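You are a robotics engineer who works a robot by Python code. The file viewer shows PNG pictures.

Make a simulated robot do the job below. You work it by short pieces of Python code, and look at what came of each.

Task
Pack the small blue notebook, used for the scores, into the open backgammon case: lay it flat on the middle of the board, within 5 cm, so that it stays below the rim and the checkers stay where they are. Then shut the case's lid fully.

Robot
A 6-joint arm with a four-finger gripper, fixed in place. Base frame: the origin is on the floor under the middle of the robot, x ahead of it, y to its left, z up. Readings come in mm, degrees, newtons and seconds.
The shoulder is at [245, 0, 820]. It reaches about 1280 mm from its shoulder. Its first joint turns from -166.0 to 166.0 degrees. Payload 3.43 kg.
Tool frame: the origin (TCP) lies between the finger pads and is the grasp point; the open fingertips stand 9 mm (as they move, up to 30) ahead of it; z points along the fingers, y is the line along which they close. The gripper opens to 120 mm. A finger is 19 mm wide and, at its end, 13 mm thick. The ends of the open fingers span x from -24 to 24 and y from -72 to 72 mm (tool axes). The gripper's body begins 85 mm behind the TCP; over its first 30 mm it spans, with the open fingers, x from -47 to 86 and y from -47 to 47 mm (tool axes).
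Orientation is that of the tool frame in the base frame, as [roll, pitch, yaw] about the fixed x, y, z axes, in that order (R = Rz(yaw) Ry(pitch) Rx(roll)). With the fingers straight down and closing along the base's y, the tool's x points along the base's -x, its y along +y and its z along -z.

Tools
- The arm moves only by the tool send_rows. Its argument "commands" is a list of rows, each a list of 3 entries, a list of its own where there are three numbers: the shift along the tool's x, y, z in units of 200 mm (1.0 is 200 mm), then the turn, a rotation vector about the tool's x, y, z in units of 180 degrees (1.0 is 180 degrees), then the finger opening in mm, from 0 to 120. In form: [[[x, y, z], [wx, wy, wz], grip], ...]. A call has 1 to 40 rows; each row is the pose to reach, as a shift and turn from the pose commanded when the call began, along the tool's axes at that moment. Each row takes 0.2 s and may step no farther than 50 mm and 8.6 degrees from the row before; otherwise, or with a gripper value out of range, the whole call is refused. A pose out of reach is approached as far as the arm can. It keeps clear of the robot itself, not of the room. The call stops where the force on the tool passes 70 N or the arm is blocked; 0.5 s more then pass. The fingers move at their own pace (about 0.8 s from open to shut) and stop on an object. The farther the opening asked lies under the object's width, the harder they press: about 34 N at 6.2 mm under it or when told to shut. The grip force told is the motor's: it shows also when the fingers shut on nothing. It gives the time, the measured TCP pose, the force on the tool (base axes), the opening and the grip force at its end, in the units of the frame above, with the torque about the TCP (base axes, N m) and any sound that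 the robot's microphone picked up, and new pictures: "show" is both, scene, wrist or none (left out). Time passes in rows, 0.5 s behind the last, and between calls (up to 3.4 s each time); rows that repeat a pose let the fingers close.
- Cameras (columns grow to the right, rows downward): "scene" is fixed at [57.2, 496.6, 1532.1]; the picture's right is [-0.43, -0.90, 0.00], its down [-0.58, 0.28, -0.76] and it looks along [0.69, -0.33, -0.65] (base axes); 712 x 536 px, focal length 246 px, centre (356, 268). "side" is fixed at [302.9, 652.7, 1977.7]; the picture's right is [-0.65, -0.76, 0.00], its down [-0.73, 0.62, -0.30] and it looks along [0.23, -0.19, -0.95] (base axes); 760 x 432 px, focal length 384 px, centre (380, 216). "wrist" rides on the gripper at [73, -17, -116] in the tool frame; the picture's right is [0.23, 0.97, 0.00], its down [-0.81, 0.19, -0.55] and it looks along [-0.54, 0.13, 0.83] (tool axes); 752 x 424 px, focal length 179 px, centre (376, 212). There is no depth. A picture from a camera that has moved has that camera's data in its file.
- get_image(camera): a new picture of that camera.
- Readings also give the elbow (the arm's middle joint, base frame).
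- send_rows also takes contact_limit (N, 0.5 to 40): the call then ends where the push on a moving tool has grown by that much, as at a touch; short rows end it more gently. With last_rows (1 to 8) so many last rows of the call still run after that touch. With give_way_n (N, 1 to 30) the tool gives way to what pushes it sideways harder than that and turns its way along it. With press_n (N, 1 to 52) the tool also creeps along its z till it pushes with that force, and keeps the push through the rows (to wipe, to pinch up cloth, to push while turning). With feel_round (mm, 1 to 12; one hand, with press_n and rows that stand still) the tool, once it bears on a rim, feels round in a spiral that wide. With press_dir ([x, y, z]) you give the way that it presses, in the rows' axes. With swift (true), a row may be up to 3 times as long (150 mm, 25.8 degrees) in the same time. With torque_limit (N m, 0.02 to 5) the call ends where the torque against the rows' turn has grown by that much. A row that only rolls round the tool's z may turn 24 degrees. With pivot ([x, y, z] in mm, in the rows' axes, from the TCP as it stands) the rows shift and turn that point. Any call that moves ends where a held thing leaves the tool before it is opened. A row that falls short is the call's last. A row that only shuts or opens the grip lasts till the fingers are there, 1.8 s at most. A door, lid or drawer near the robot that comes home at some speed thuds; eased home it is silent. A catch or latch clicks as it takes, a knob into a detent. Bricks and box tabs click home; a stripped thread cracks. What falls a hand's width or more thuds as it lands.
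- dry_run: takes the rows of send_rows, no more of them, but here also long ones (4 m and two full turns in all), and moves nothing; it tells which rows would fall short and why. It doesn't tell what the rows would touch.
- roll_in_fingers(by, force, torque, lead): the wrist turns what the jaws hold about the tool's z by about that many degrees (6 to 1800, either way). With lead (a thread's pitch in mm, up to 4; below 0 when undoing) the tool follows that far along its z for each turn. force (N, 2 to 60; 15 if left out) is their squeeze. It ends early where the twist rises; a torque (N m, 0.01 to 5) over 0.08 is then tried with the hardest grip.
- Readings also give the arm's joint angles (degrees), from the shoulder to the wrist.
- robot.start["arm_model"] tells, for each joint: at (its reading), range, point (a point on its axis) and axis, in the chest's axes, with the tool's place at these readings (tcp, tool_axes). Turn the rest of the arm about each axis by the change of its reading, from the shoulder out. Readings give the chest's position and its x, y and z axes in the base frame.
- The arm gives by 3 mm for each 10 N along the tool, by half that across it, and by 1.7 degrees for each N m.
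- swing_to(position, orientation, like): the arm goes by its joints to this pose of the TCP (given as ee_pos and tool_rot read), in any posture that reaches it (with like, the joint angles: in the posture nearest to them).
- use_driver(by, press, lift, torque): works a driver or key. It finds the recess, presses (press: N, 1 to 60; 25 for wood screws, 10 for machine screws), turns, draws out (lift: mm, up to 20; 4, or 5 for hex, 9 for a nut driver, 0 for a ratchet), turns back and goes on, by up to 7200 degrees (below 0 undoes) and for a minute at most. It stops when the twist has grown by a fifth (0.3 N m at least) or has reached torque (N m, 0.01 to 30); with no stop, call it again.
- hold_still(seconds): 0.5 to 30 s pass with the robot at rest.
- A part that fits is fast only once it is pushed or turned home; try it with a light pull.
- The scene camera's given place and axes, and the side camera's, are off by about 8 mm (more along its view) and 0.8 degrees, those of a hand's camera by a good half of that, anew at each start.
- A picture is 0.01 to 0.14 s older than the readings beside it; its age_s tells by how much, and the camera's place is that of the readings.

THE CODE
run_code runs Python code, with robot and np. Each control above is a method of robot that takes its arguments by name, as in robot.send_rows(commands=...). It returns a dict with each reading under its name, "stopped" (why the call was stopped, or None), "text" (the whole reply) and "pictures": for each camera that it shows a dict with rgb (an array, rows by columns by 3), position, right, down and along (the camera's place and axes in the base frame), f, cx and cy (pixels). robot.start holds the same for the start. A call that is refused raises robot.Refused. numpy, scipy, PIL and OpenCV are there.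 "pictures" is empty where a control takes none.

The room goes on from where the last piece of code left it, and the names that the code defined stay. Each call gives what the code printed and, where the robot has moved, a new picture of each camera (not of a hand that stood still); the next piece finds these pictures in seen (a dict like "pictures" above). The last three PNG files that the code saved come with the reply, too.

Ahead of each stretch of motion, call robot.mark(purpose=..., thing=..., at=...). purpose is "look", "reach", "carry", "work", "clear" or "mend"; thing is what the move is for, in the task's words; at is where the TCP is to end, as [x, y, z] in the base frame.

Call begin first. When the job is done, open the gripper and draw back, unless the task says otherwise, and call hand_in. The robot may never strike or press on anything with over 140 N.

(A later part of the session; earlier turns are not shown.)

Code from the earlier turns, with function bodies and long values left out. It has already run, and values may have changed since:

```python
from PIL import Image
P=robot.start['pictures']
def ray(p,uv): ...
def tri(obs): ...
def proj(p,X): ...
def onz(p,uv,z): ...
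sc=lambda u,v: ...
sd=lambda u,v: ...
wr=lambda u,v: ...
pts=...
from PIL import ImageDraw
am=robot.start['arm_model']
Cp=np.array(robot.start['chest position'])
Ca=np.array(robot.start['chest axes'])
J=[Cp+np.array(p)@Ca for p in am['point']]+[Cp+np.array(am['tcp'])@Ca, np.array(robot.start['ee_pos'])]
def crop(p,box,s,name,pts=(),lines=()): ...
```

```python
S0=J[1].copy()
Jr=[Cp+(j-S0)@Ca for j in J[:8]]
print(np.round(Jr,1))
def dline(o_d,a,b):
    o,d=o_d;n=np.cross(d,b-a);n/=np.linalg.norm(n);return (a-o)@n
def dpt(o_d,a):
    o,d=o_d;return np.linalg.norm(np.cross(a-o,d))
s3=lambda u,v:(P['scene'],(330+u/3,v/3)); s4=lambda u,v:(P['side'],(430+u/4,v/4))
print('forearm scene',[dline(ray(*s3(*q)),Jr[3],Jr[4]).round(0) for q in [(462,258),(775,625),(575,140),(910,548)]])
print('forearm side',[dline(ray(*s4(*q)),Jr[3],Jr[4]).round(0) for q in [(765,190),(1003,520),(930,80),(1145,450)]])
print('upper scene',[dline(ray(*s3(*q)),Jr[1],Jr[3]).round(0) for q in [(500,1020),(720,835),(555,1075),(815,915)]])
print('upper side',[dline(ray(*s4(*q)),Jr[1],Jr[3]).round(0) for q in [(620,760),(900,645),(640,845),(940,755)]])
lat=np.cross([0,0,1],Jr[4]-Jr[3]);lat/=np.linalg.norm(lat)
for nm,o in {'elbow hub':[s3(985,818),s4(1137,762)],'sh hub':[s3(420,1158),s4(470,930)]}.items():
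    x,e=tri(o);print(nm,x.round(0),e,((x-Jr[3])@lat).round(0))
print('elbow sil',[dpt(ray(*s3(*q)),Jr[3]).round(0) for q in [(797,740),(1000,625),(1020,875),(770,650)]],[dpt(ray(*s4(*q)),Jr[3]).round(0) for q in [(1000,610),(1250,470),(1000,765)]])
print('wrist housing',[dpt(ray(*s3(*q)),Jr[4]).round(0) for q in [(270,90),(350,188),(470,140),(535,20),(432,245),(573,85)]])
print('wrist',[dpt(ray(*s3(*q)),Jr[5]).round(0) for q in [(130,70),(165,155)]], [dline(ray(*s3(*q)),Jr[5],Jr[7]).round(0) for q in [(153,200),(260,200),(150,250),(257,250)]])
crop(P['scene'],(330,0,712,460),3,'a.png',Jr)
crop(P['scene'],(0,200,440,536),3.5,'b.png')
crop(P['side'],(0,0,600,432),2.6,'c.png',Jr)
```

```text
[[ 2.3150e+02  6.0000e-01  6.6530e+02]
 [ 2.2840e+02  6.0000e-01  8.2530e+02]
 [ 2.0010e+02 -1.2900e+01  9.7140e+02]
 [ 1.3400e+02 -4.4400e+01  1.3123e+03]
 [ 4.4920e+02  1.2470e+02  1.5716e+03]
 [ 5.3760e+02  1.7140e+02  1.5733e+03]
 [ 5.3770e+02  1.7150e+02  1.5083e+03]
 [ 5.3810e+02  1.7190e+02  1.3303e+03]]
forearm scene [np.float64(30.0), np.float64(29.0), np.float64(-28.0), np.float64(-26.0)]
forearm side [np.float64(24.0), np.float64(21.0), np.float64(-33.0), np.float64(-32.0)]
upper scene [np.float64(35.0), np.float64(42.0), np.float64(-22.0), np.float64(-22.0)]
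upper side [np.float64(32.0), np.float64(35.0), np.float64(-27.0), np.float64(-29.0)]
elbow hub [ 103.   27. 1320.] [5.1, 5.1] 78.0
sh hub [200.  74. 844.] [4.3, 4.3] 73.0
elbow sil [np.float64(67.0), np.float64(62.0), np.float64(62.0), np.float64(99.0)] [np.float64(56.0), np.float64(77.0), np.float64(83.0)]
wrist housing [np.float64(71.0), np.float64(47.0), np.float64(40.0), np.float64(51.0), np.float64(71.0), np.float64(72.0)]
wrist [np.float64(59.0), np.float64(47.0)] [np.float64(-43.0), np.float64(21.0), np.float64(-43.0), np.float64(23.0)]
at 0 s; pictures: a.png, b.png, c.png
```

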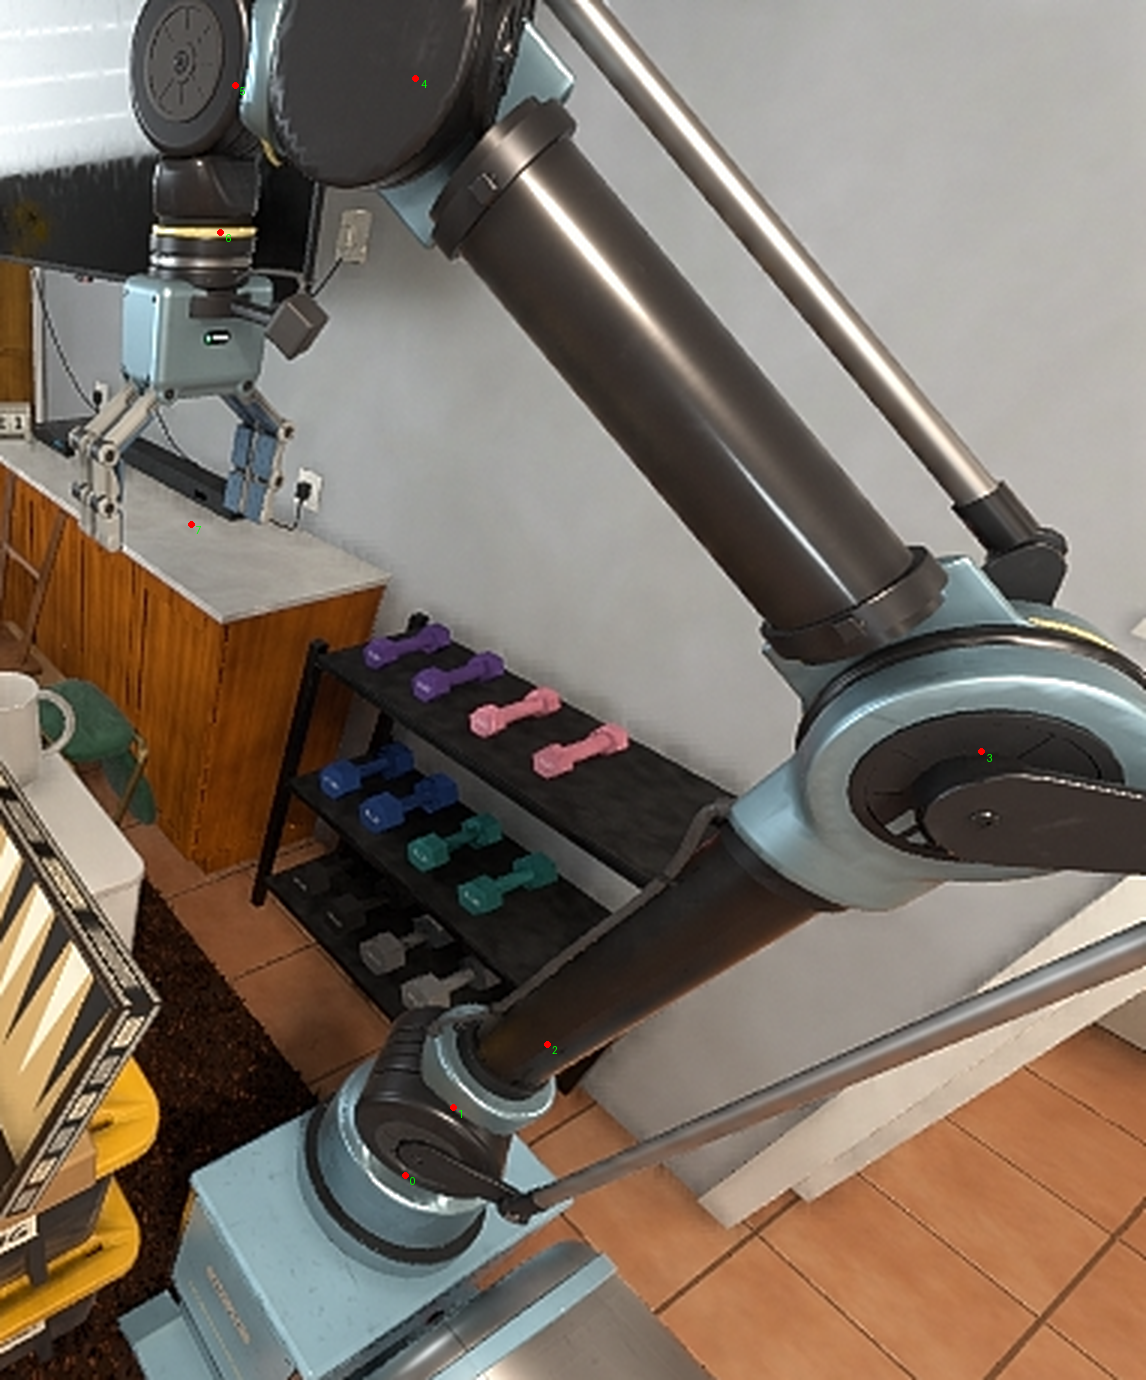

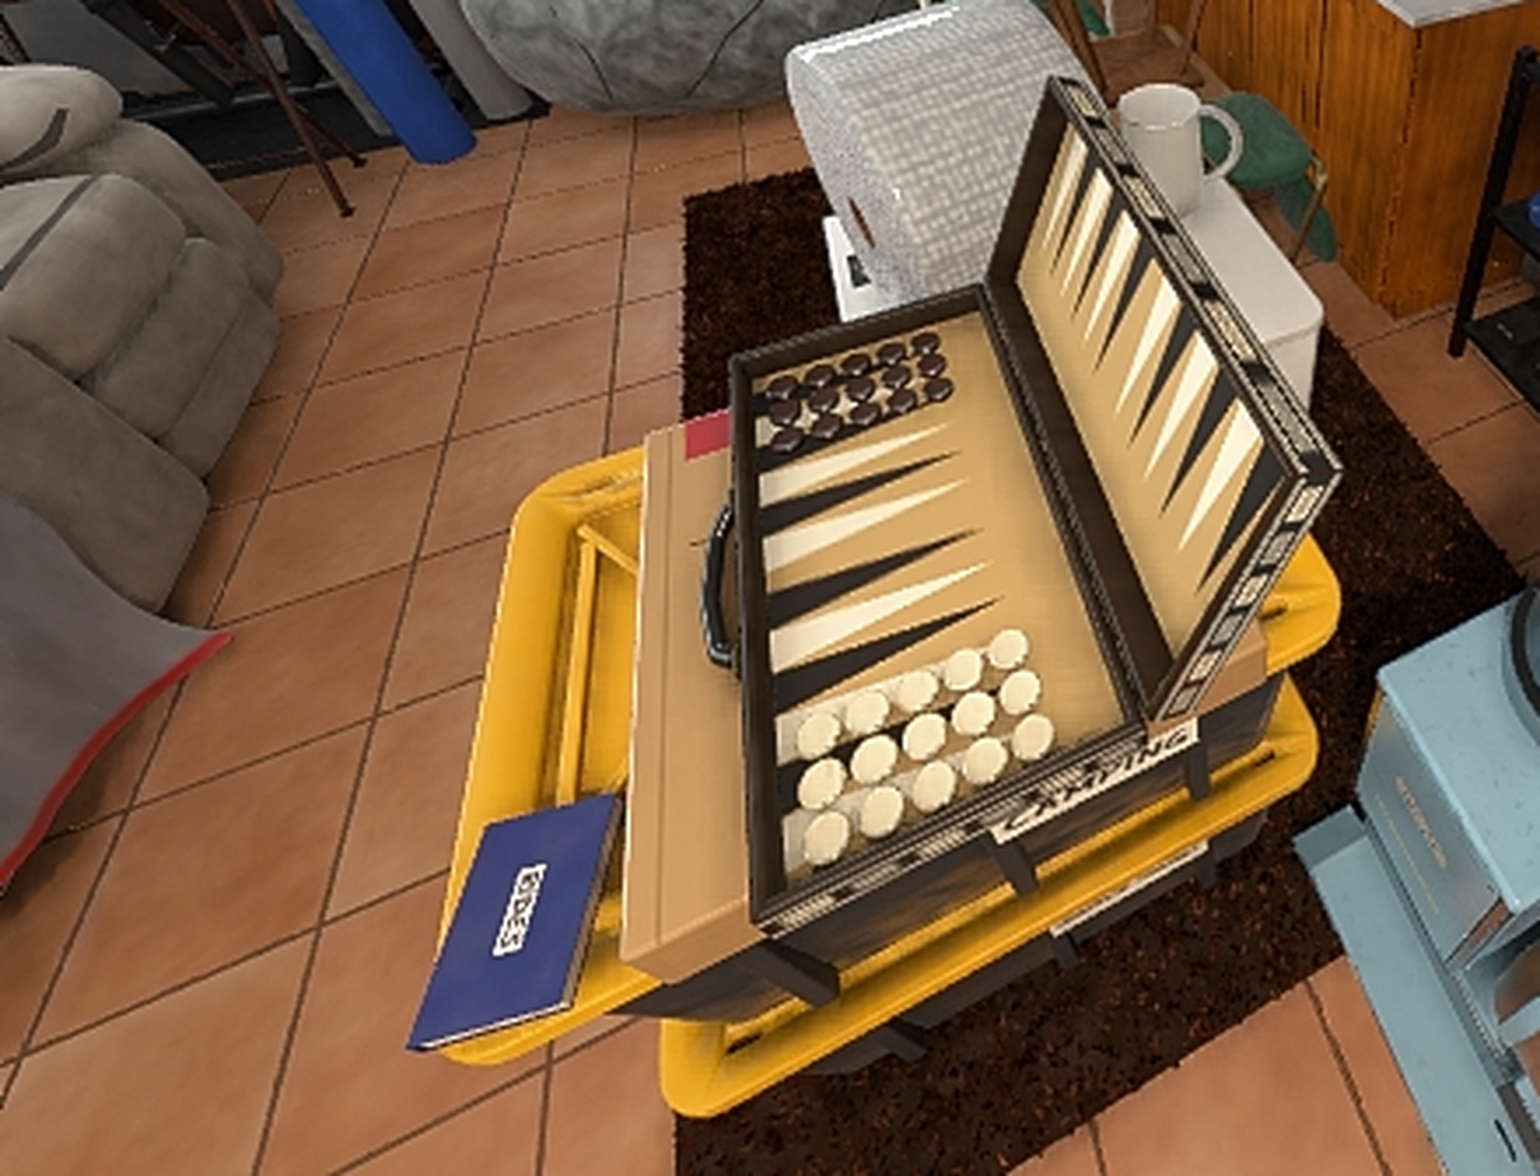

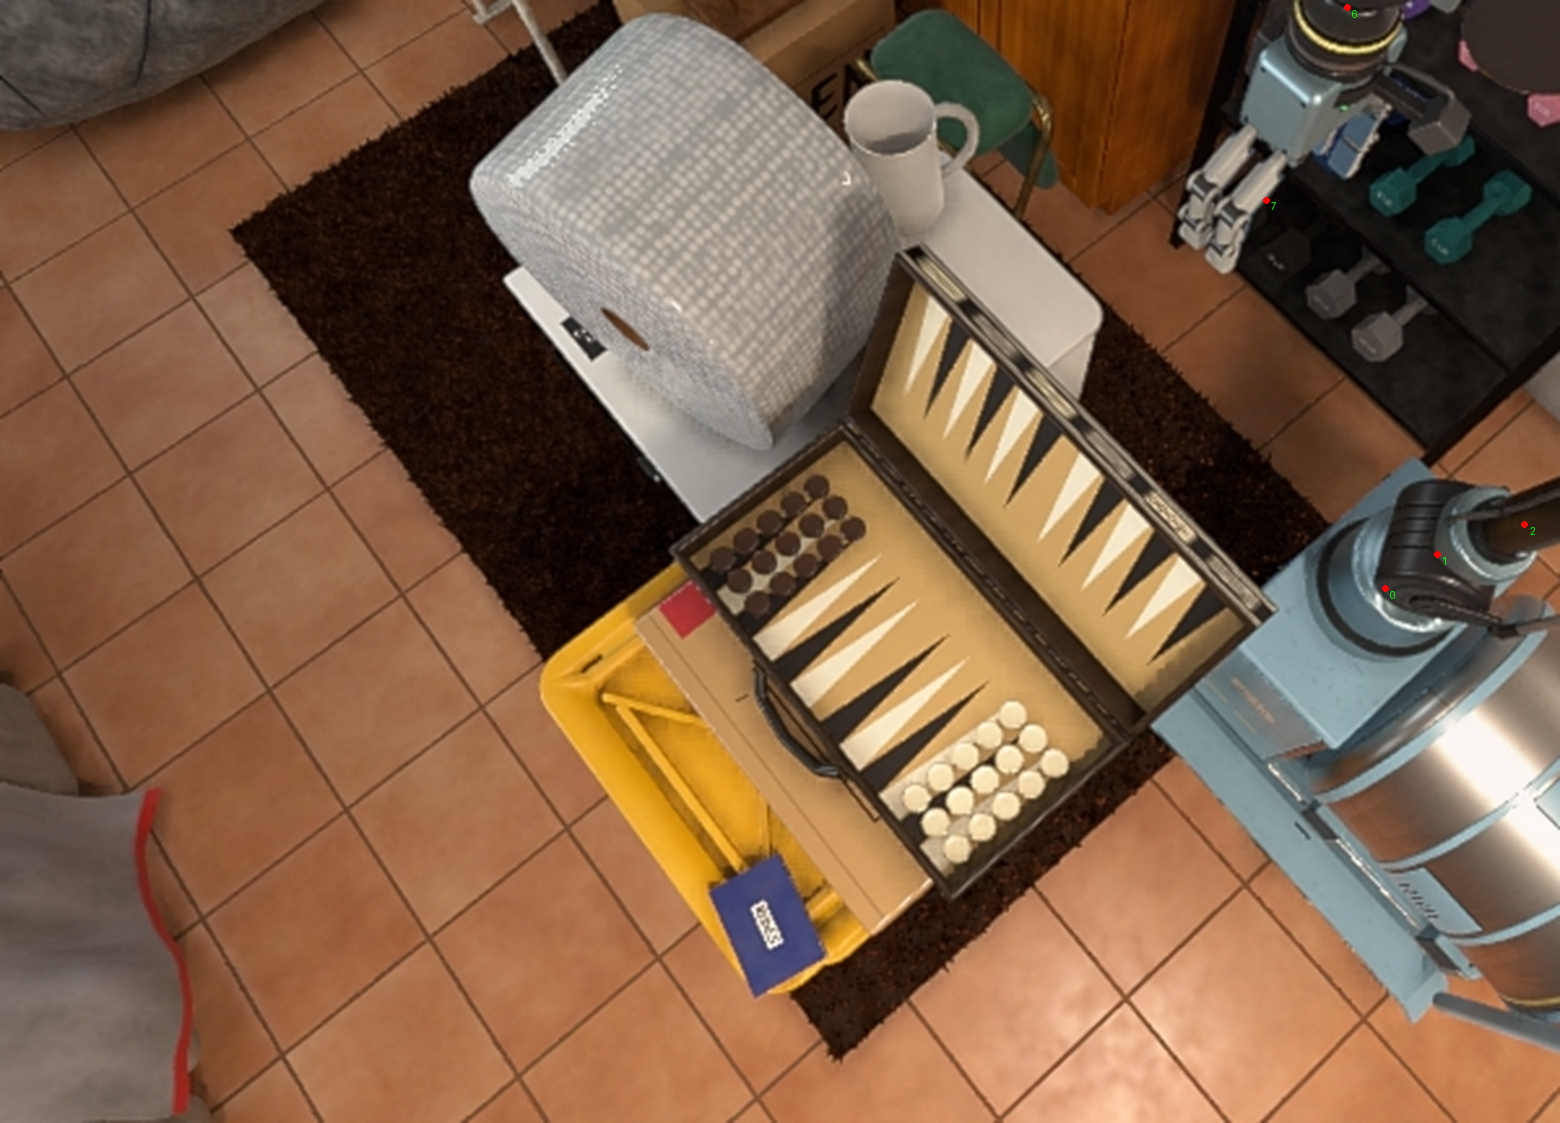

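```python
import cv2
from scipy.spatial.transform import Rotation as Rot
from scipy.optimize import least_squares
from scipy import ndimage as ndi
fl=[(69,377),(132,473),(198,578),(270,690),(346,810),(429,938),(520,1077),(194,297),(259,390),(329,490),(404,594),(483,707),(567,828),(659,958),(757,1097),(283,1056),(201,919),(1126,999),(1245,885),(1366,1022),(1001,1116),(133,211),(9,284),(247,139),(361,70)]
print(np.array([onz(P['side'],(u/2.6,v/2.6),0)[:2] for u,v in fl]).round(0).tolist())
def ortho(p,z,x0,x1,y0,y1,res):
    xs=np.arange(x1,x0,-res);ys=np.arange(y1,y0,-res)
    X,Y=np.meshgrid(xs,ys,indexing='ij')
    V=np.stack([X,Y,np.full_like(X,z,dtype=float)],-1)-p['position']
    dd=V@p['along'];dd[dd<1]=1e-3
    u=p['cx']+p['f']*(V@p['right'])/dd-.5;v=p['cy']+p['f']*(V@p['down'])/dd-.5
    return cv2.remap(p['rgb'],u.astype('f4'),v.astype('f4'),cv2.INTER_CUBIC)
for k,n in zip(['scene','side','wrist'],'abc'):
    Image.fromarray(ortho(P[k],0,-800,2400,-1200,2000,3.)).save(n+'.png')
```

```text
[[2407.0, 1516.0], [2106.0, 1514.0], [1802.0, 1517.0], [1496.0, 1517.0], [1192.0, 1519.0], [887.0, 1518.0], [580.0, 1516.0], [2412.0, 1213.0], [2107.0, 1213.0], [1799.0, 1214.0], [1496.0, 1211.0], [1191.0, 1212.0], [887.0, 1214.0], [582.0, 1213.0], [279.0, 1213.0], [885.0, 1822.0], [1193.0, 1825.0], [-29.0, 605.0], [-29.0, 300.0], [-340.0, 300.0], [-26.0, 903.0], [2713.0, 1213.0], [2715.0, 1516.0], [2723.0, 914.0], [2726.0, 604.0]]
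at 0 s; pictures: a.png, b.png, c.png
```

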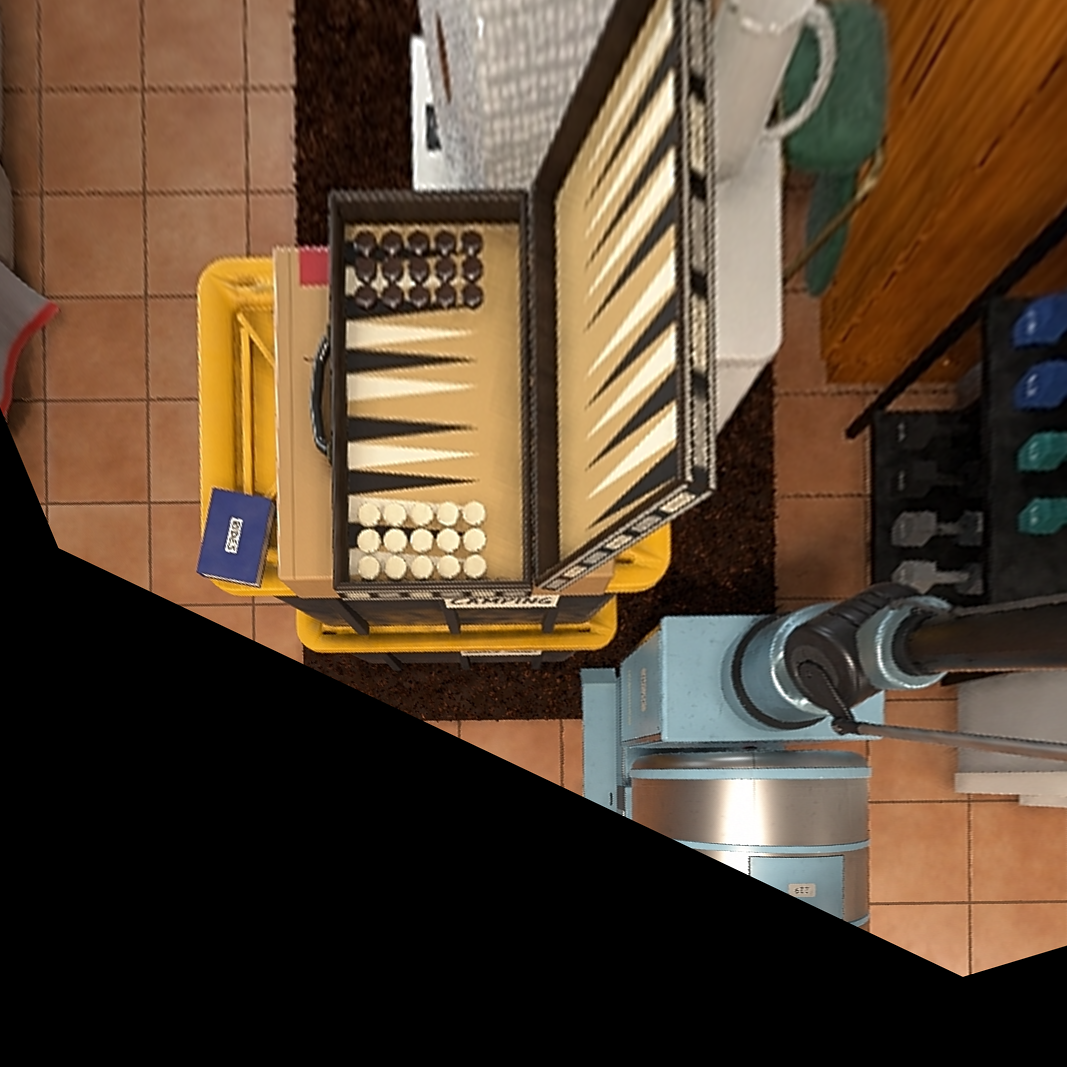

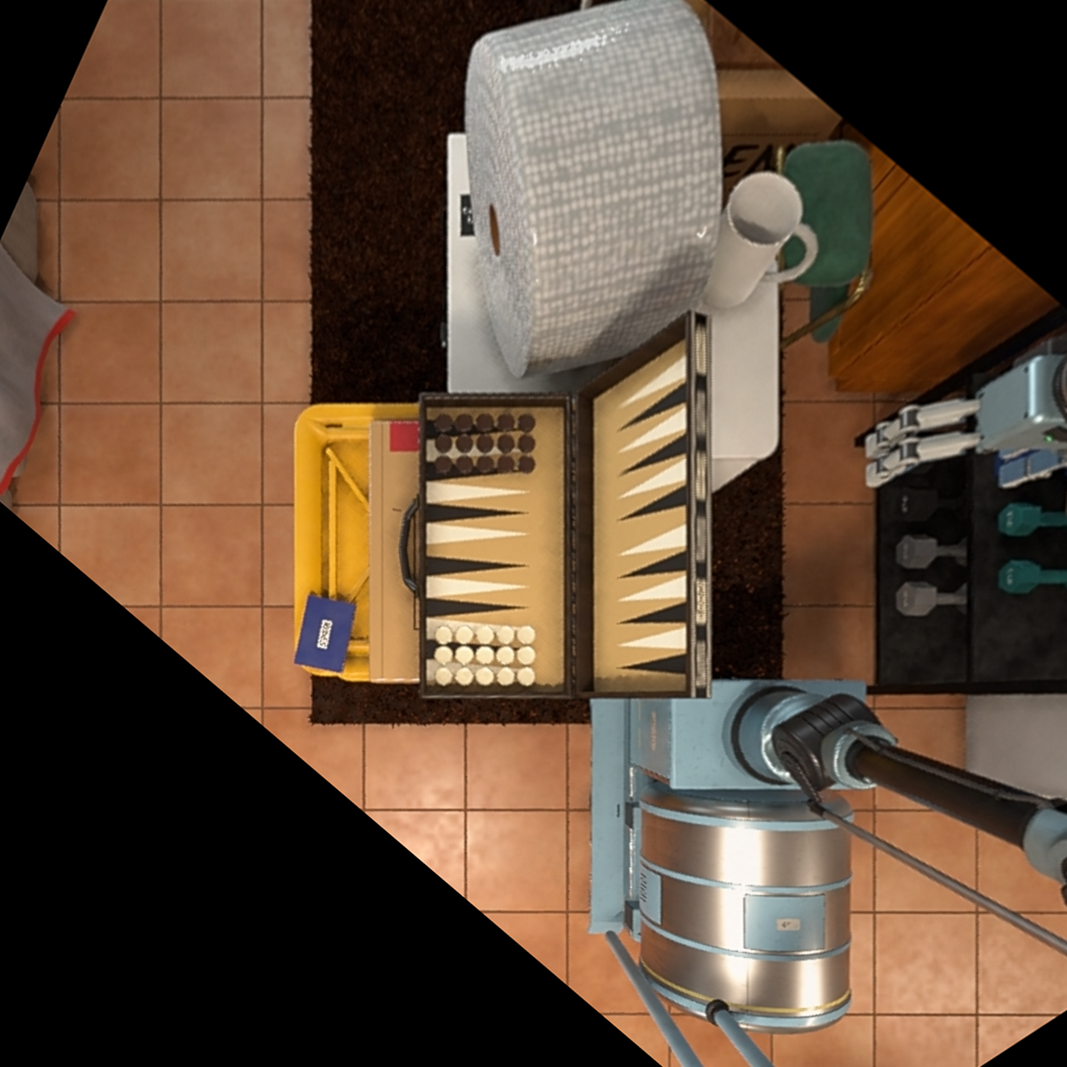

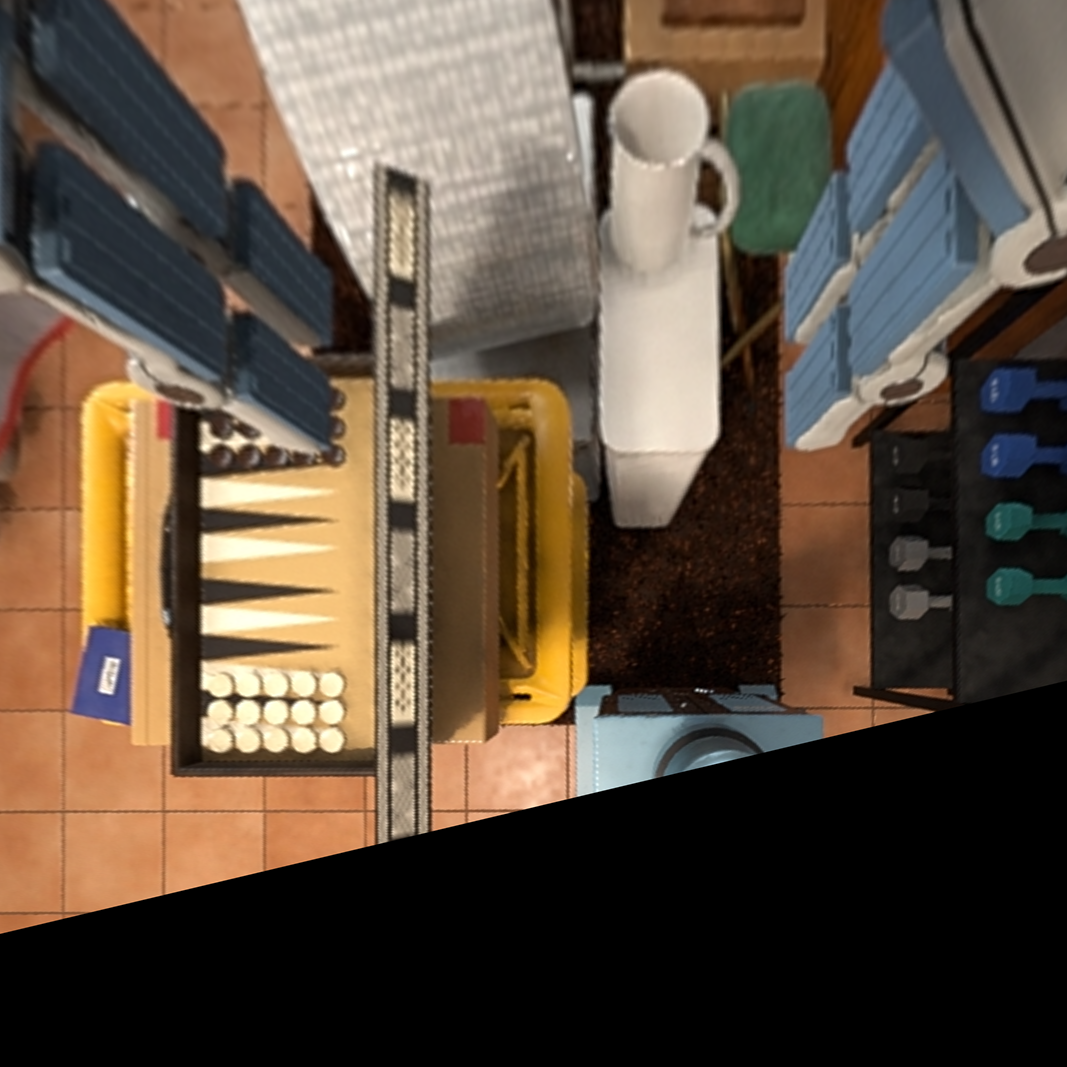

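```python
def projN(p,X):
    V=np.asarray(X,float)-p['position'];dd=V@p['along']
    return np.stack([p['cx']+p['f']*(V@p['right'])/dd,p['cy']+p['f']*(V@p['down'])/dd],-1),dd
def floor_obs(p,w=60):
    H,W=p['rgb'].shape[:2];img=p['rgb'].astype('f4');out=[]
    ts=np.arange(-w,w+.1,1.5);ss=np.arange(-40,41,4.)
    T,S=np.meshgrid(ts,ss)
    for ax in (0,1):
        for i in range(-5,10):
            for j in np.arange(-5,10,.5)+.25:
                if ax==0: X=np.stack([277+305*i+T,-5+305*j+S*.7,0*T],-1)
                else: X=np.stack([277+305*j+S*.7,-5+305*i+T,0*T],-1)
                uv,dd=projN(p,X)
                if dd.min()<100 or uv[...,0].min()<1 or uv[...,1].min()<1 or uv[...,0].max()>W-1 or uv[...,1].max()>H-1: continue
                if np.linalg.norm(uv[10,0]-uv[10,-1])<9: continue
                pa=cv2.remap(img,(uv[...,0]-.5).astype('f4'),(uv[...,1]-.5).astype('f4'),cv2.INTER_LINEAR)
                rg=pa[...,1]/(pa[...,0]+1);bg=pa[...,2]/(pa[...,0]+1)
                ok=(rg>.52)&(rg<.82)&(bg>.3)&(bg<.7)&(pa[...,0]>45)
                if ok.mean()<.95: continue
                pr=np.log(pa[...,0].mean(0));pr=ndi.gaussian_filter1d(pr,1.5);pr-=np.polyval(np.polyfit(ts,pr,1),ts)
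                k=pr.argmin()
                if k<5 or k>len(ts)-6: continue
                rest=np.delete(pr,np.arange(max(0,k-9),min(len(ts),k+10)))
                if np.median(pr)-pr[k]<.05 or np.median(pr)-rest.min()>.5*(np.median(pr)-pr[k]): continue
                dk=.5*(pr[k-1]-pr[k+1])/(pr[k-1]-2*pr[k]+pr[k+1])
                Xk=X[10,k]+dk*(X[10,k+1]-X[10,k])
                out.append((ax,i,*proj(p,Xk)))
    return np.array(out).reshape(-1,4)
def corr(p,c):
    M=np.array([p['right'],p['down'],p['along']]).T
    U,_,Vt=np.linalg.svd(M);M=U@Vt
    M2=M@Rot.from_rotvec(np.radians(c[3:6])).as_matrix()
    q=dict(p);q['position']=p['position']+M@c[:3];q['right'],q['down'],q['along']=M2.T
    return q
frames={'scene':('scene',P['scene']),'side':('side',P['side']),'w0':('wrist',P['wrist'])}
FO={k:floor_obs(v[1]) for k,v in frames.items()};print({k:len(v) for k,v in FO.items()})
def nm(p): return [k for k,v in frames.items() if v[1] is p][0]
OBS={k:[(nm(p),uv) for p,uv in o] for k,o in pts.items()}
OBS['nA']=[('scene',(138.3,436.2)),('side',(255+212/12,310+392/12)),('w0',(540+303/12,90+778/12))]
OBS['nB']=[('scene',(176.0,426.7)),('side',(255+530/12,310+217/12))]
OBS['nC']=[('scene',(160.2,485.8)),('side',(255+757/12,310+695/12))]
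OBS['nD']=[('scene',(115.8,499.3)),('side',(255+425/12,310+888/12)),('w0',(540+728/12,90+383/12))]
OBS['lab']=[('scene',(148.6,460.1)),('side',(255+479/12,310+548/12)),('w0',(540+415/12,90+525/12))]
OBS['box_n']=[('scene',(177.0,474.3)),('side',(255+955/12,310+592/12)),('w0',(540+612/12,90+113/12))]
OBS['box_f']=[('scene',(100+337/4,200+495/4)),('side',(190+217/4,80+634/4))]
OBS['tcpf']=[] 
del OBS['tcpf']
OBS['ehub']=[('scene',s3(985,818)[1]),('side',s4(1137,762)[1])]
OBS['shub']=[('scene',s3(420,1158)[1]),('side',s4(470,930)[1])]
LINE=[('scene',s3(985,818)[1],Jr[3],lat),('side',s4(1137,762)[1],Jr[3],lat),('scene',s3(181,62)[1],Jr[5],lat),('scene',s3(420,1158)[1],Jr[1],lat),('side',s4(470,930)[1],Jr[1],lat),('scene',s3(204,235)[1],Jr[7],np.array([0,0,1.]))]
def BA(verbose=True):
    names=list(OBS);idx={'scene':0,'side':6,'wrist':12}
    wf=[k for k,v in frames.items() if v[0]=='wrist']
    X0=np.array([tri([(frames[f][1],uv) for f,uv in OBS[n]])[0] for n in names])
    n0=22+6*len(wf)
    x0=np.r_[np.zeros(18),277,-5,305,0,np.zeros(6*len(wf)),X0.ravel()]
    def cams(x):
        return {k:corr(p,x[idx[t]:idx[t]+6]+(x[22+6*wf.index(k):28+6*wf.index(k)] if t=='wrist' else 0)) for k,(t,p) in frames.items()}
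    def res(x):
        C=cams(x);r=[x[0:6]/[6,6,10,.6,.6,.6],x[6:12]/[6,6,10,.6,.6,.6],x[12:18]/[3,3,5,.35,.35,.35],x[22:n0]/np.tile([.7,.7,.7,.1,.1,.1],len(wf))]
        X=x[n0:].reshape(-1,3)
        for n,Xn in zip(names,X):
            for f,uv in OBS[n]: r.append((proj(C[f],Xn)-uv)/.5)
        a=np.radians(x[21]);G=np.array([[np.cos(a),np.sin(a)],[-np.sin(a),np.cos(a)]])
        for f,o in FO.items():
            if len(o)==0: continue
            p=C[f];d=p['along']+np.outer((o[:,2]-p['cx'])/p['f'],p['right'])+np.outer((o[:,3]-p['cy'])/p['f'],p['down'])
            t=-p['position'][2]/d[:,2];Q=(p['position']+d*t[:,None])[:,:2]@G.T
            ax=o[:,0].astype(int);e=Q[np.arange(len(o)),ax]-x[18+ax]-x[20]*o[:,1]
            r.append(e/(.5*t/p['f']))
        for f,uv,a0,dv in LINE: r.append([dline(ray(C[f],uv),a0,a0+dv)/3.])
        return np.concatenate(r)
    s=least_squares(res,x0,loss='soft_l1',x_scale='jac')
    C=cams(s.x);X=dict(zip(names,s.x[n0:].reshape(-1,3)))
    if verbose:
        print('cost',round(s.cost,1),len(s.fun));print(s.x[:18].reshape(3,6).round(2),s.x[18:22].round(2))
        for n in names: print(n,X[n].round(1),[round(float(np.linalg.norm(proj(C[f],X[n])-uv)),1) for f,uv in OBS[n]])
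    return C,X,{t:s.x[i:i+6] for t,i in idx.items()}
np.set_printoptions(suppress=True,linewidth=160)
C,X,CC=BA()
```

```text
{'scene': 64, 'side': 112, 'w0': 49}
cost 76.4 375
[[ 5.48  2.7   2.67 -0.24  0.52  0.09]
 [ 1.88 -1.17  1.67 -0.23 -0.26 -0.09]
 [ 1.21  0.44 -4.25 -0.24  0.16  0.19]] [277.98   1.9  305.22   0.17]
nA [494.1 919.4 758.4] [0.6, 0.8, 0.2]
nB [477.3 832.2 756.8] [0.2, 0.3]
nC [350.7 855.3 762.8] [0.1, 0.2]
nD [368.8 944.9 760.2] [0.0, 0.3, 0.3]
ff [820.6 706.6 858. ] [0.0, 0.0]
fn [304.8 705.9 856.6] [0.5, 1.3, 0.1]
bf [819.2 447.2 859.6] [0.2, 0.2]
bn [307.3 445.1 852.4] [0.1, 0.1]
lfi [ 820.1  335.6 1095.3] [0.5, 0.3, 0.3]
lfo [ 825.8  304.4 1076.4] [1.2, 0.3, 0.4]
lni [ 305.7  330.4 1090.7] [0.2, 0.2]
lno [ 305.8  302.6 1080. ] [0.3, 0.3]
w1 [415.6 524.1 833.8] [0.2, 0.1, 0.3]
w5 [413.6 666.4 837.1] [0.4, 0.1, 0.4]
w11 [343.5 523.5 835.6] [0.2, 0.3, 0.0]
w15 [341.9 667.  836.4] [0.3, 0.3, 0.2]
d1 [783.3 524.5 830.8] [0.2, 0.2]
d5 [783.6 668.  831.3] [0.2, 0.2]
d11 [713.  523.8 829.2] [0.4, 0.2, 0.3]
lab [422.  888.5 759.4] [0.2, 0.2, 0.3]
box_n [335.5 796.9 818. ] [0.2, 0.2, 0.5]
box_f [786.3 795.2 825.5] [0.7, 1.8]
ehub [  99.7   22.1 1313.8] [0.2, 0.3]
shub [197.1  58.7 815.9] [0.7, 0.8]
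at 0 s; pictures: none, as the robot has not moved
```

```python
L1,L2,L3,LT=498.2,441.8,100.,243.
def arm(pos,R):
    W=np.array(pos)-LT*R[:,2];w=Ca@(W-Cp)
    r=np.hypot(w[0],w[1]);u=np.array([w[0],w[1],0])/r;r-=L3;D=np.hypot(r,w[2])
    c=(L1**2+D**2-L2**2)/(2*L1*D)
    if abs(c)>1: return None
    el=np.arctan2(w[2],r)+np.arccos(c);z=np.array([0,0,1.])
    E=L1*(np.cos(el)*u+np.sin(el)*z);F=w-L3*u
    tz=Ca@R[:,2];l=np.cross(z,u)
    q=np.degrees([-np.arctan2(u[1],u[0]),np.pi/2-el,np.arctan2((F-E)@u,(F-E)[2]),np.arctan2(tz@l,-tz@z),np.arccos(tz@u)])
    return dict(E=Cp+E@Ca,F=Cp+F@Ca,W=W,lat=l@Ca,q=q)
HY,HZ=446.,857.
def boxpts(c0,a,b,c,step=6):
    g=[np.linspace(0,1,max(2,int(np.linalg.norm(v)/step)+1)) for v in (a,b,c)]
    G=np.stack(np.meshgrid(*g,indexing='ij'),-1).reshape(-1,3);G=G[((G==0)|(G==1)).any(1)]
    return np.array(c0)+G@np.array([a,b,c])
def lidpts(th):
    t=np.radians(th);return boxpts([305,HY,HZ],[515,0,0],260*np.array([0,np.cos(t),np.sin(t)]),34*np.array([0,-np.sin(t),np.cos(t)]))
LID=lidpts(115.5)
def dcap(Q,a,b,r):
    t=np.clip((Q-a)@(b-a)/((b-a)@(b-a)),0,1);return (np.linalg.norm(Q-a-np.outer(t,b-a),axis=1)-r).min()
def dcyl(Q,c,ax,r,h):
    V=Q-c;s=V@ax;rr=np.linalg.norm(V-np.outer(s,ax),axis=1);a=rr-r;b=abs(s)-h
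    return np.where((a<0)&(b<0),np.maximum(a,b),np.hypot(np.maximum(a,0),np.maximum(b,0))).min()
def dbox(Q,pos,R,lo,hi):
    V=(Q-pos)@R;d=np.maximum(np.array(lo)-V,V-np.array(hi))
    return np.where((d<0).all(1),d.max(1),np.linalg.norm(np.maximum(d,0),axis=1)).min()
def clear(pos,R,Q=None):
    Q=LID if Q is None else Q
    A=arm(pos,R)
    if A is None: return None
    E,F,W,l=A['E'],A['F'],A['W'],A['lat'];u=(E-Cp)/L1;f=(F-E)/L2
    return dict(up=min(dcap(Q,Cp,E,34),dcyl(Q,E-50*u,u,42,50)),el=dcyl(Q,E,l,65,55),fo=min(dcap(Q,E,F,30),dcyl(Q,E+50*f,f,42,50),dcyl(Q,F-45*f,f,42,45)),wr=min(dcyl(Q,F,l,58,58),dcap(Q,F,W,55)),
       hand=min(dbox(Q,pos,R,[-47,-47,-165],[90,47,-85]),dcap(Q,W,pos-160*R[:,2],35)))
def Rtool(yaw,beta=0,phi=0):
    # yaw 0: tool x = -X, y=+Y, z down.  beta>0: wrist leans to tool +x side; phi>0: wrist leans to tool -y side
    R0=np.diag([-1.,1,-1])
    return Rot.from_euler('z',yaw,degrees=True).as_matrix()@Rot.from_euler('x',phi,degrees=True).as_matrix()@Rot.from_euler('y',-beta,degrees=True).as_matrix()@R0
print(arm(robot.start['ee_pos'],Rtool(0))['q'])
for phi in (0,5,10,15,20):
  for beta in (-20,0,15,30,40,50,60,70):
    R=Rtool(-11.2,beta,phi);b=np.radians(beta)
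    # lowest fingertip corner at notebook bottom, at notebook centre
    pos=np.array([422.5,888,751])-R@np.array([24*np.sign(beta),0,21])
    c=clear(pos,R);print(phi,beta,pos.round(0),arm(pos,R)['q'].round(0),arm(pos,R)['E'].round(0),{k:round(v) for k,v in c.items()})
```

```text
[-27.82745951 -11.06899048  55.17189224   0.50826751  90.96277424]
0 -20 [407. 891. 779.] [-73.  52. 107.  21.  92.] [ 336.  375. 1136.] {'up': -34, 'el': -11, 'fo': 26, 'wr': 294, 'hand': 383}
0 0 [422. 888. 772.] [-77.  51. 107.   1.  90.] [ 306.  378. 1141.] {'up': -29, 'el': -4, 'fo': 32, 'wr': 311, 'hand': 387}
0 15 [440. 885. 777.] [-80.  51. 107. -14.  91.] [ 288.  382. 1140.] {'up': -16, 'el': -1, 'fo': 36, 'wr': 319, 'hand': 388}
0 30 [433. 886. 781.] [-84.  52. 108. -29.  93.] [ 261.  393. 1131.] {'up': 7, 'el': 2, 'fo': 49, 'wr': 325, 'hand': 395}
0 40 [427. 887. 783.] [-87.  54. 110. -39.  95.] [ 244.  403. 1119.] {'up': 21, 'el': 11, 'fo': 60, 'wr': 327, 'hand': 399}
0 50 [422. 888. 783.] [-89.  56. 112. -48.  98.] [ 229.  414. 1103.] {'up': 34, 'el': 24, 'fo': 72, 'wr': 329, 'hand': 403}
0 60 [416. 889. 782.] [-91.  59. 114. -58. 101.] [ 216.  426. 1083.] {'up': 45, 'el': 36, 'fo': 83, 'wr': 332, 'hand': 407}
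0 70 [411. 890. 781.] [-93.  62. 116. -68. 103.] [ 205.  439. 1060.] {'up': 53, 'el': 46, 'fo': 91, 'wr': 338, 'hand': 411}
5 -20 [407. 889. 779.] [-73.  49. 110.  21.  88.] [ 332.  360. 1154.] {'up': -18, 'el': 0, 'fo': 26, 'wr': 274, 'hand': 370}
5 0 [422. 886. 772.] [-77.  48. 110.   1.  85.] [ 303.  362. 1160.] {'up': -12, 'el': 6, 'fo': 32, 'wr': 290, 'hand': 376}
5 15 [439. 882. 777.] [-80.  48. 110. -14.  86.] [ 284.  366. 1159.] {'up': -5, 'el': 7, 'fo': 36, 'wr': 298, 'hand': 378}
5 30 [432. 883. 781.] [-85.  50. 111. -29.  89.] [ 258.  379. 1148.] {'up': 11, 'el': 5, 'fo': 46, 'wr': 306, 'hand': 384}
5 40 [427. 884. 782.] [-87.  52. 112. -39.  92.] [ 242.  391. 1135.] {'up': 23, 'el': 11, 'fo': 57, 'wr': 310, 'hand': 388}
5 50 [421. 885. 783.] [-89.  54. 114. -49.  95.] [ 227.  404. 1117.] {'up': 36, 'el': 25, 'fo': 70, 'wr': 313, 'hand': 393}
5 60 [416. 887. 782.] [-91.  57. 116. -59.  98.] [ 214.  419. 1095.] {'up': 46, 'el': 37, 'fo': 82, 'wr': 319, 'hand': 397}
5 70 [411. 888. 781.] [-93.  61. 118. -69. 101.] [ 204.  434. 1069.] {'up': 54, 'el': 47, 'fo': 91, 'wr': 328, 'hand': 402}
10 -20 [406. 886. 779.] [-73.  46. 113.  22.  83.] [ 328.  346. 1170.] {'up': -4, 'el': 14, 'fo': 35, 'wr': 253, 'hand': 355}
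10 0 [422. 884. 772.] [-77.  45. 112.   1.  80.] [ 299.  347. 1177.] {'up': 2, 'el': 21, 'fo': 41, 'wr': 268, 'hand': 362}
10 15 [439. 880. 777.] [-80.  46. 112. -14.  81.] [ 281.  351. 1175.] {'up': 8, 'el': 20, 'fo': 44, 'wr': 277, 'hand': 366}
10 30 [432. 881. 781.] [-85.  47. 114. -30.  84.] [ 256.  366. 1163.] {'up': 17, 'el': 12, 'fo': 50, 'wr': 286, 'hand': 373}
10 40 [426. 882. 782.] [-87.  50. 115. -40.  88.] [ 240.  379. 1149.] {'up': 26, 'el': 13, 'fo': 56, 'wr': 291, 'hand': 378}
10 50 [421. 883. 782.] [-90.  52. 116. -50.  92.] [ 226.  395. 1130.] {'up': 37, 'el': 25, 'fo': 69, 'wr': 297, 'hand': 383}
10 60 [415. 884. 782.] [-91.  56. 117. -59.  96.] [ 213.  412. 1106.] {'up': 47, 'el': 37, 'fo': 81, 'wr': 307, 'hand': 388}
10 70 [410. 885. 780.] [-93.  60. 119. -69. 100.] [ 203.  430. 1077.] {'up': 55, 'el': 47, 'fo': 91, 'wr': 319, 'hand': 394}
15 -20 [406. 884. 778.] [-73.  44. 115.  23.  78.] [ 325.  333. 1184.] {'up': 9, 'el': 27, 'fo': 40, 'wr': 232, 'hand': 341}
15 0 [421. 883. 771.] [-77.  43. 115.   1.  75.] [ 296.  333. 1190.] {'up': 17, 'el': 34, 'fo': 47, 'wr': 246, 'hand': 347}
15 15 [439. 878. 777.] [-80.  43. 115. -15.  76.] [ 278.  337. 1189.] {'up': 21, 'el': 33, 'fo': 50, 'wr': 255, 'hand': 351}
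15 30 [431. 878. 780.] [-85.  45. 116. -31.  80.] [ 253.  353. 1176.] {'up': 25, 'el': 22, 'fo': 56, 'wr': 266, 'hand': 360}
15 40 [426. 879. 781.] [-88.  48. 117. -41.  84.] [ 238.  369. 1161.] {'up': 30, 'el': 17, 'fo': 60, 'wr': 273, 'hand': 367}
15 50 [420. 880. 782.] [-90.  51. 118. -51.  89.] [ 224.  387. 1140.] {'up': 38, 'el': 26, 'fo': 68, 'wr': 282, 'hand': 373}
15 60 [415. 881. 781.] [-92.  54. 119. -60.  94.] [ 212.  406. 1115.] {'up': 48, 'el': 38, 'fo': 81, 'wr': 294, 'hand': 379}
15 70 [410. 883. 780.] [-93.  59. 120. -69.  98.] [ 202.  426. 1084.] {'up': 56, 'el': 48, 'fo': 91, 'wr': 310, 'hand': 386}
20 -20 [406. 882. 777.] [-73.  42. 118.  24.  74.] [ 322.  321. 1196.] {'up': 23, 'el': 39, 'fo': 43, 'wr': 210, 'hand': 328}
20 0 [421. 881. 771.] [-77.  41. 118.   2.  70.] [ 293.  320. 1202.] {'up': 31, 'el': 47, 'fo': 49, 'wr': 224, 'hand': 331}
20 15 [438. 876. 776.] [-80.  41. 118. -15.  71.] [ 276.  325. 1201.] {'up': 34, 'el': 45, 'fo': 52, 'wr': 233, 'hand': 334}
20 30 [431. 876. 779.] [-85.  44. 118. -32.  76.] [ 251.  342. 1187.] {'up': 34, 'el': 31, 'fo': 59, 'wr': 246, 'hand': 345}
20 40 [425. 876. 781.] [-88.  46. 119. -42.  81.] [ 236.  359. 1171.] {'up': 34, 'el': 23, 'fo': 64, 'wr': 254, 'hand': 352}
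20 50 [420. 877. 781.] [-90.  49. 120. -52.  86.] [ 222.  379. 1149.] {'up': 40, 'el': 28, 'fo': 69, 'wr': 266, 'hand': 361}
20 60 [414. 879. 780.] [-92.  53. 121. -61.  92.] [ 210.  400. 1122.] {'up': 49, 'el': 39, 'fo': 80, 'wr': 282, 'hand': 371}
20 70 [409. 880. 779.] [-93.  58. 122. -70.  97.] [ 201.  422. 1090.] {'up': 57, 'el': 49, 'fo': 91, 'wr': 302, 'hand': 380}
at 0 s; pictures: none, as the robot has not moved
```

```python
WALLS=np.vstack([boxpts([305,446,822],[515,0,0],[0,10,0],[0,0,35]),boxpts([305,696,822],[515,0,0],[0,10,0],[0,0,35]),boxpts([305,446,822],[10,0,0],[0,260,0],[0,0,35]),boxpts([810,446,822],[10,0,0],[0,260,0],[0,0,35]),
  boxpts([325,506,826],[107,0,0],[0,178,0],[0,0,10]),boxpts([695,506,826],[107,0,0],[0,178,0],[0,0,10])])
for beta in (40,45,50):
  for yaw in (0,-11,-20,-30,-45,-60,-90):
    R=Rtool(yaw,beta)
    pos=np.array([562,580,827])-R@np.array([24,0,21])
    c=clear(pos,R);print(beta,yaw,pos.round(0),arm(pos,R)['q'].round(0),{k:round(v) for k,v in c.items()},round(clear(pos,R,WALLS)['hand']))
for k,n in zip(['scene','side'],'ab'):
    Image.fromarray(ortho(C[k],750,280,580,720,1020,.3)).save(n+'.png')
crop(P['wrist'],(170,140,560,330),4,'c.png')
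```

```text
40 0 [567. 580. 859.] [-72.  18. 126. -38.  79.] {'up': 189, 'el': 212, 'fo': 23, 'wr': 44, 'hand': 87} 32
40 -11 [567. 579. 859.] [-73.  20. 125. -39.  86.] {'up': 173, 'el': 193, 'fo': 36, 'wr': 70, 'hand': 110} 30
40 -20 [567. 578. 859.] [-73.  23. 124. -39.  92.] {'up': 158, 'el': 177, 'fo': 45, 'wr': 91, 'hand': 124} 30
40 -30 [566. 578. 859.] [-73.  25. 122. -38.  98.] {'up': 140, 'el': 159, 'fo': 54, 'wr': 112, 'hand': 132} 18
40 -45 [565. 577. 859.] [-71.  29. 120. -36. 107.] {'up': 115, 'el': 133, 'fo': 62, 'wr': 141, 'hand': 141} 9
40 -60 [564. 576. 859.] [-70.  32. 118. -32. 115.] {'up': 93, 'el': 108, 'fo': 66, 'wr': 162, 'hand': 152} 9
40 -90 [562. 575. 859.] [-65.  37. 114. -19. 126.] {'up': 65, 'el': 71, 'fo': 53, 'wr': 181, 'hand': 175} 9
45 0 [564. 580. 859.] [-74.  18. 128. -43.  79.] {'up': 186, 'el': 209, 'fo': 16, 'wr': 38, 'hand': 87} 21
45 -11 [564. 580. 859.] [-74.  21. 126. -44.  87.] {'up': 168, 'el': 188, 'fo': 31, 'wr': 68, 'hand': 109} 19
45 -20 [564. 579. 859.] [-74.  24. 125. -44.  93.] {'up': 151, 'el': 170, 'fo': 42, 'wr': 91, 'hand': 124} 19
45 -30 [564. 579. 859.] [-74.  27. 124. -43. 100.] {'up': 131, 'el': 150, 'fo': 52, 'wr': 115, 'hand': 136} 12
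45 -45 [564. 578. 859.] [-73.  31. 121. -41. 109.] {'up': 103, 'el': 121, 'fo': 61, 'wr': 147, 'hand': 148} -1
45 -60 [563. 578. 859.] [-71.  34. 119. -36. 118.] {'up': 79, 'el': 94, 'fo': 63, 'wr': 171, 'hand': 160} -1
45 -90 [562. 578. 859.] [-66.  40. 115. -21. 131.] {'up': 47, 'el': 54, 'fo': 46, 'wr': 191, 'hand': 184} 2
50 0 [561. 580. 859.] [-75.  19. 130. -48.  79.] {'up': 182, 'el': 204, 'fo': 9, 'wr': 32, 'hand': 87} 11
50 -11 [561. 580. 859.] [-76.  22. 128. -49.  88.] {'up': 161, 'el': 181, 'fo': 27, 'wr': 65, 'hand': 108} 9
50 -20 [561. 580. 859.] [-76.  25. 127. -49.  95.] {'up': 142, 'el': 162, 'fo': 39, 'wr': 90, 'hand': 124} 9
50 -30 [561. 580. 859.] [-75.  28. 125. -48. 102.] {'up': 121, 'el': 141, 'fo': 49, 'wr': 116, 'hand': 138} 5
50 -45 [562. 580. 859.] [-74.  32. 122. -45. 112.] {'up': 91, 'el': 109, 'fo': 59, 'wr': 151, 'hand': 153} -8
50 -60 [562. 581. 859.] [-72.  36. 119. -41. 121.] {'up': 64, 'el': 80, 'fo': 53, 'wr': 177, 'hand': 167} -8
50 -90 [562. 581. 859.] [-66.  42. 115. -25. 135.] {'up': 30, 'el': 38, 'fo': 40, 'wr': 200, 'hand': 193} -8
at 0 s; pictures: a.png, b.png, c.png
```

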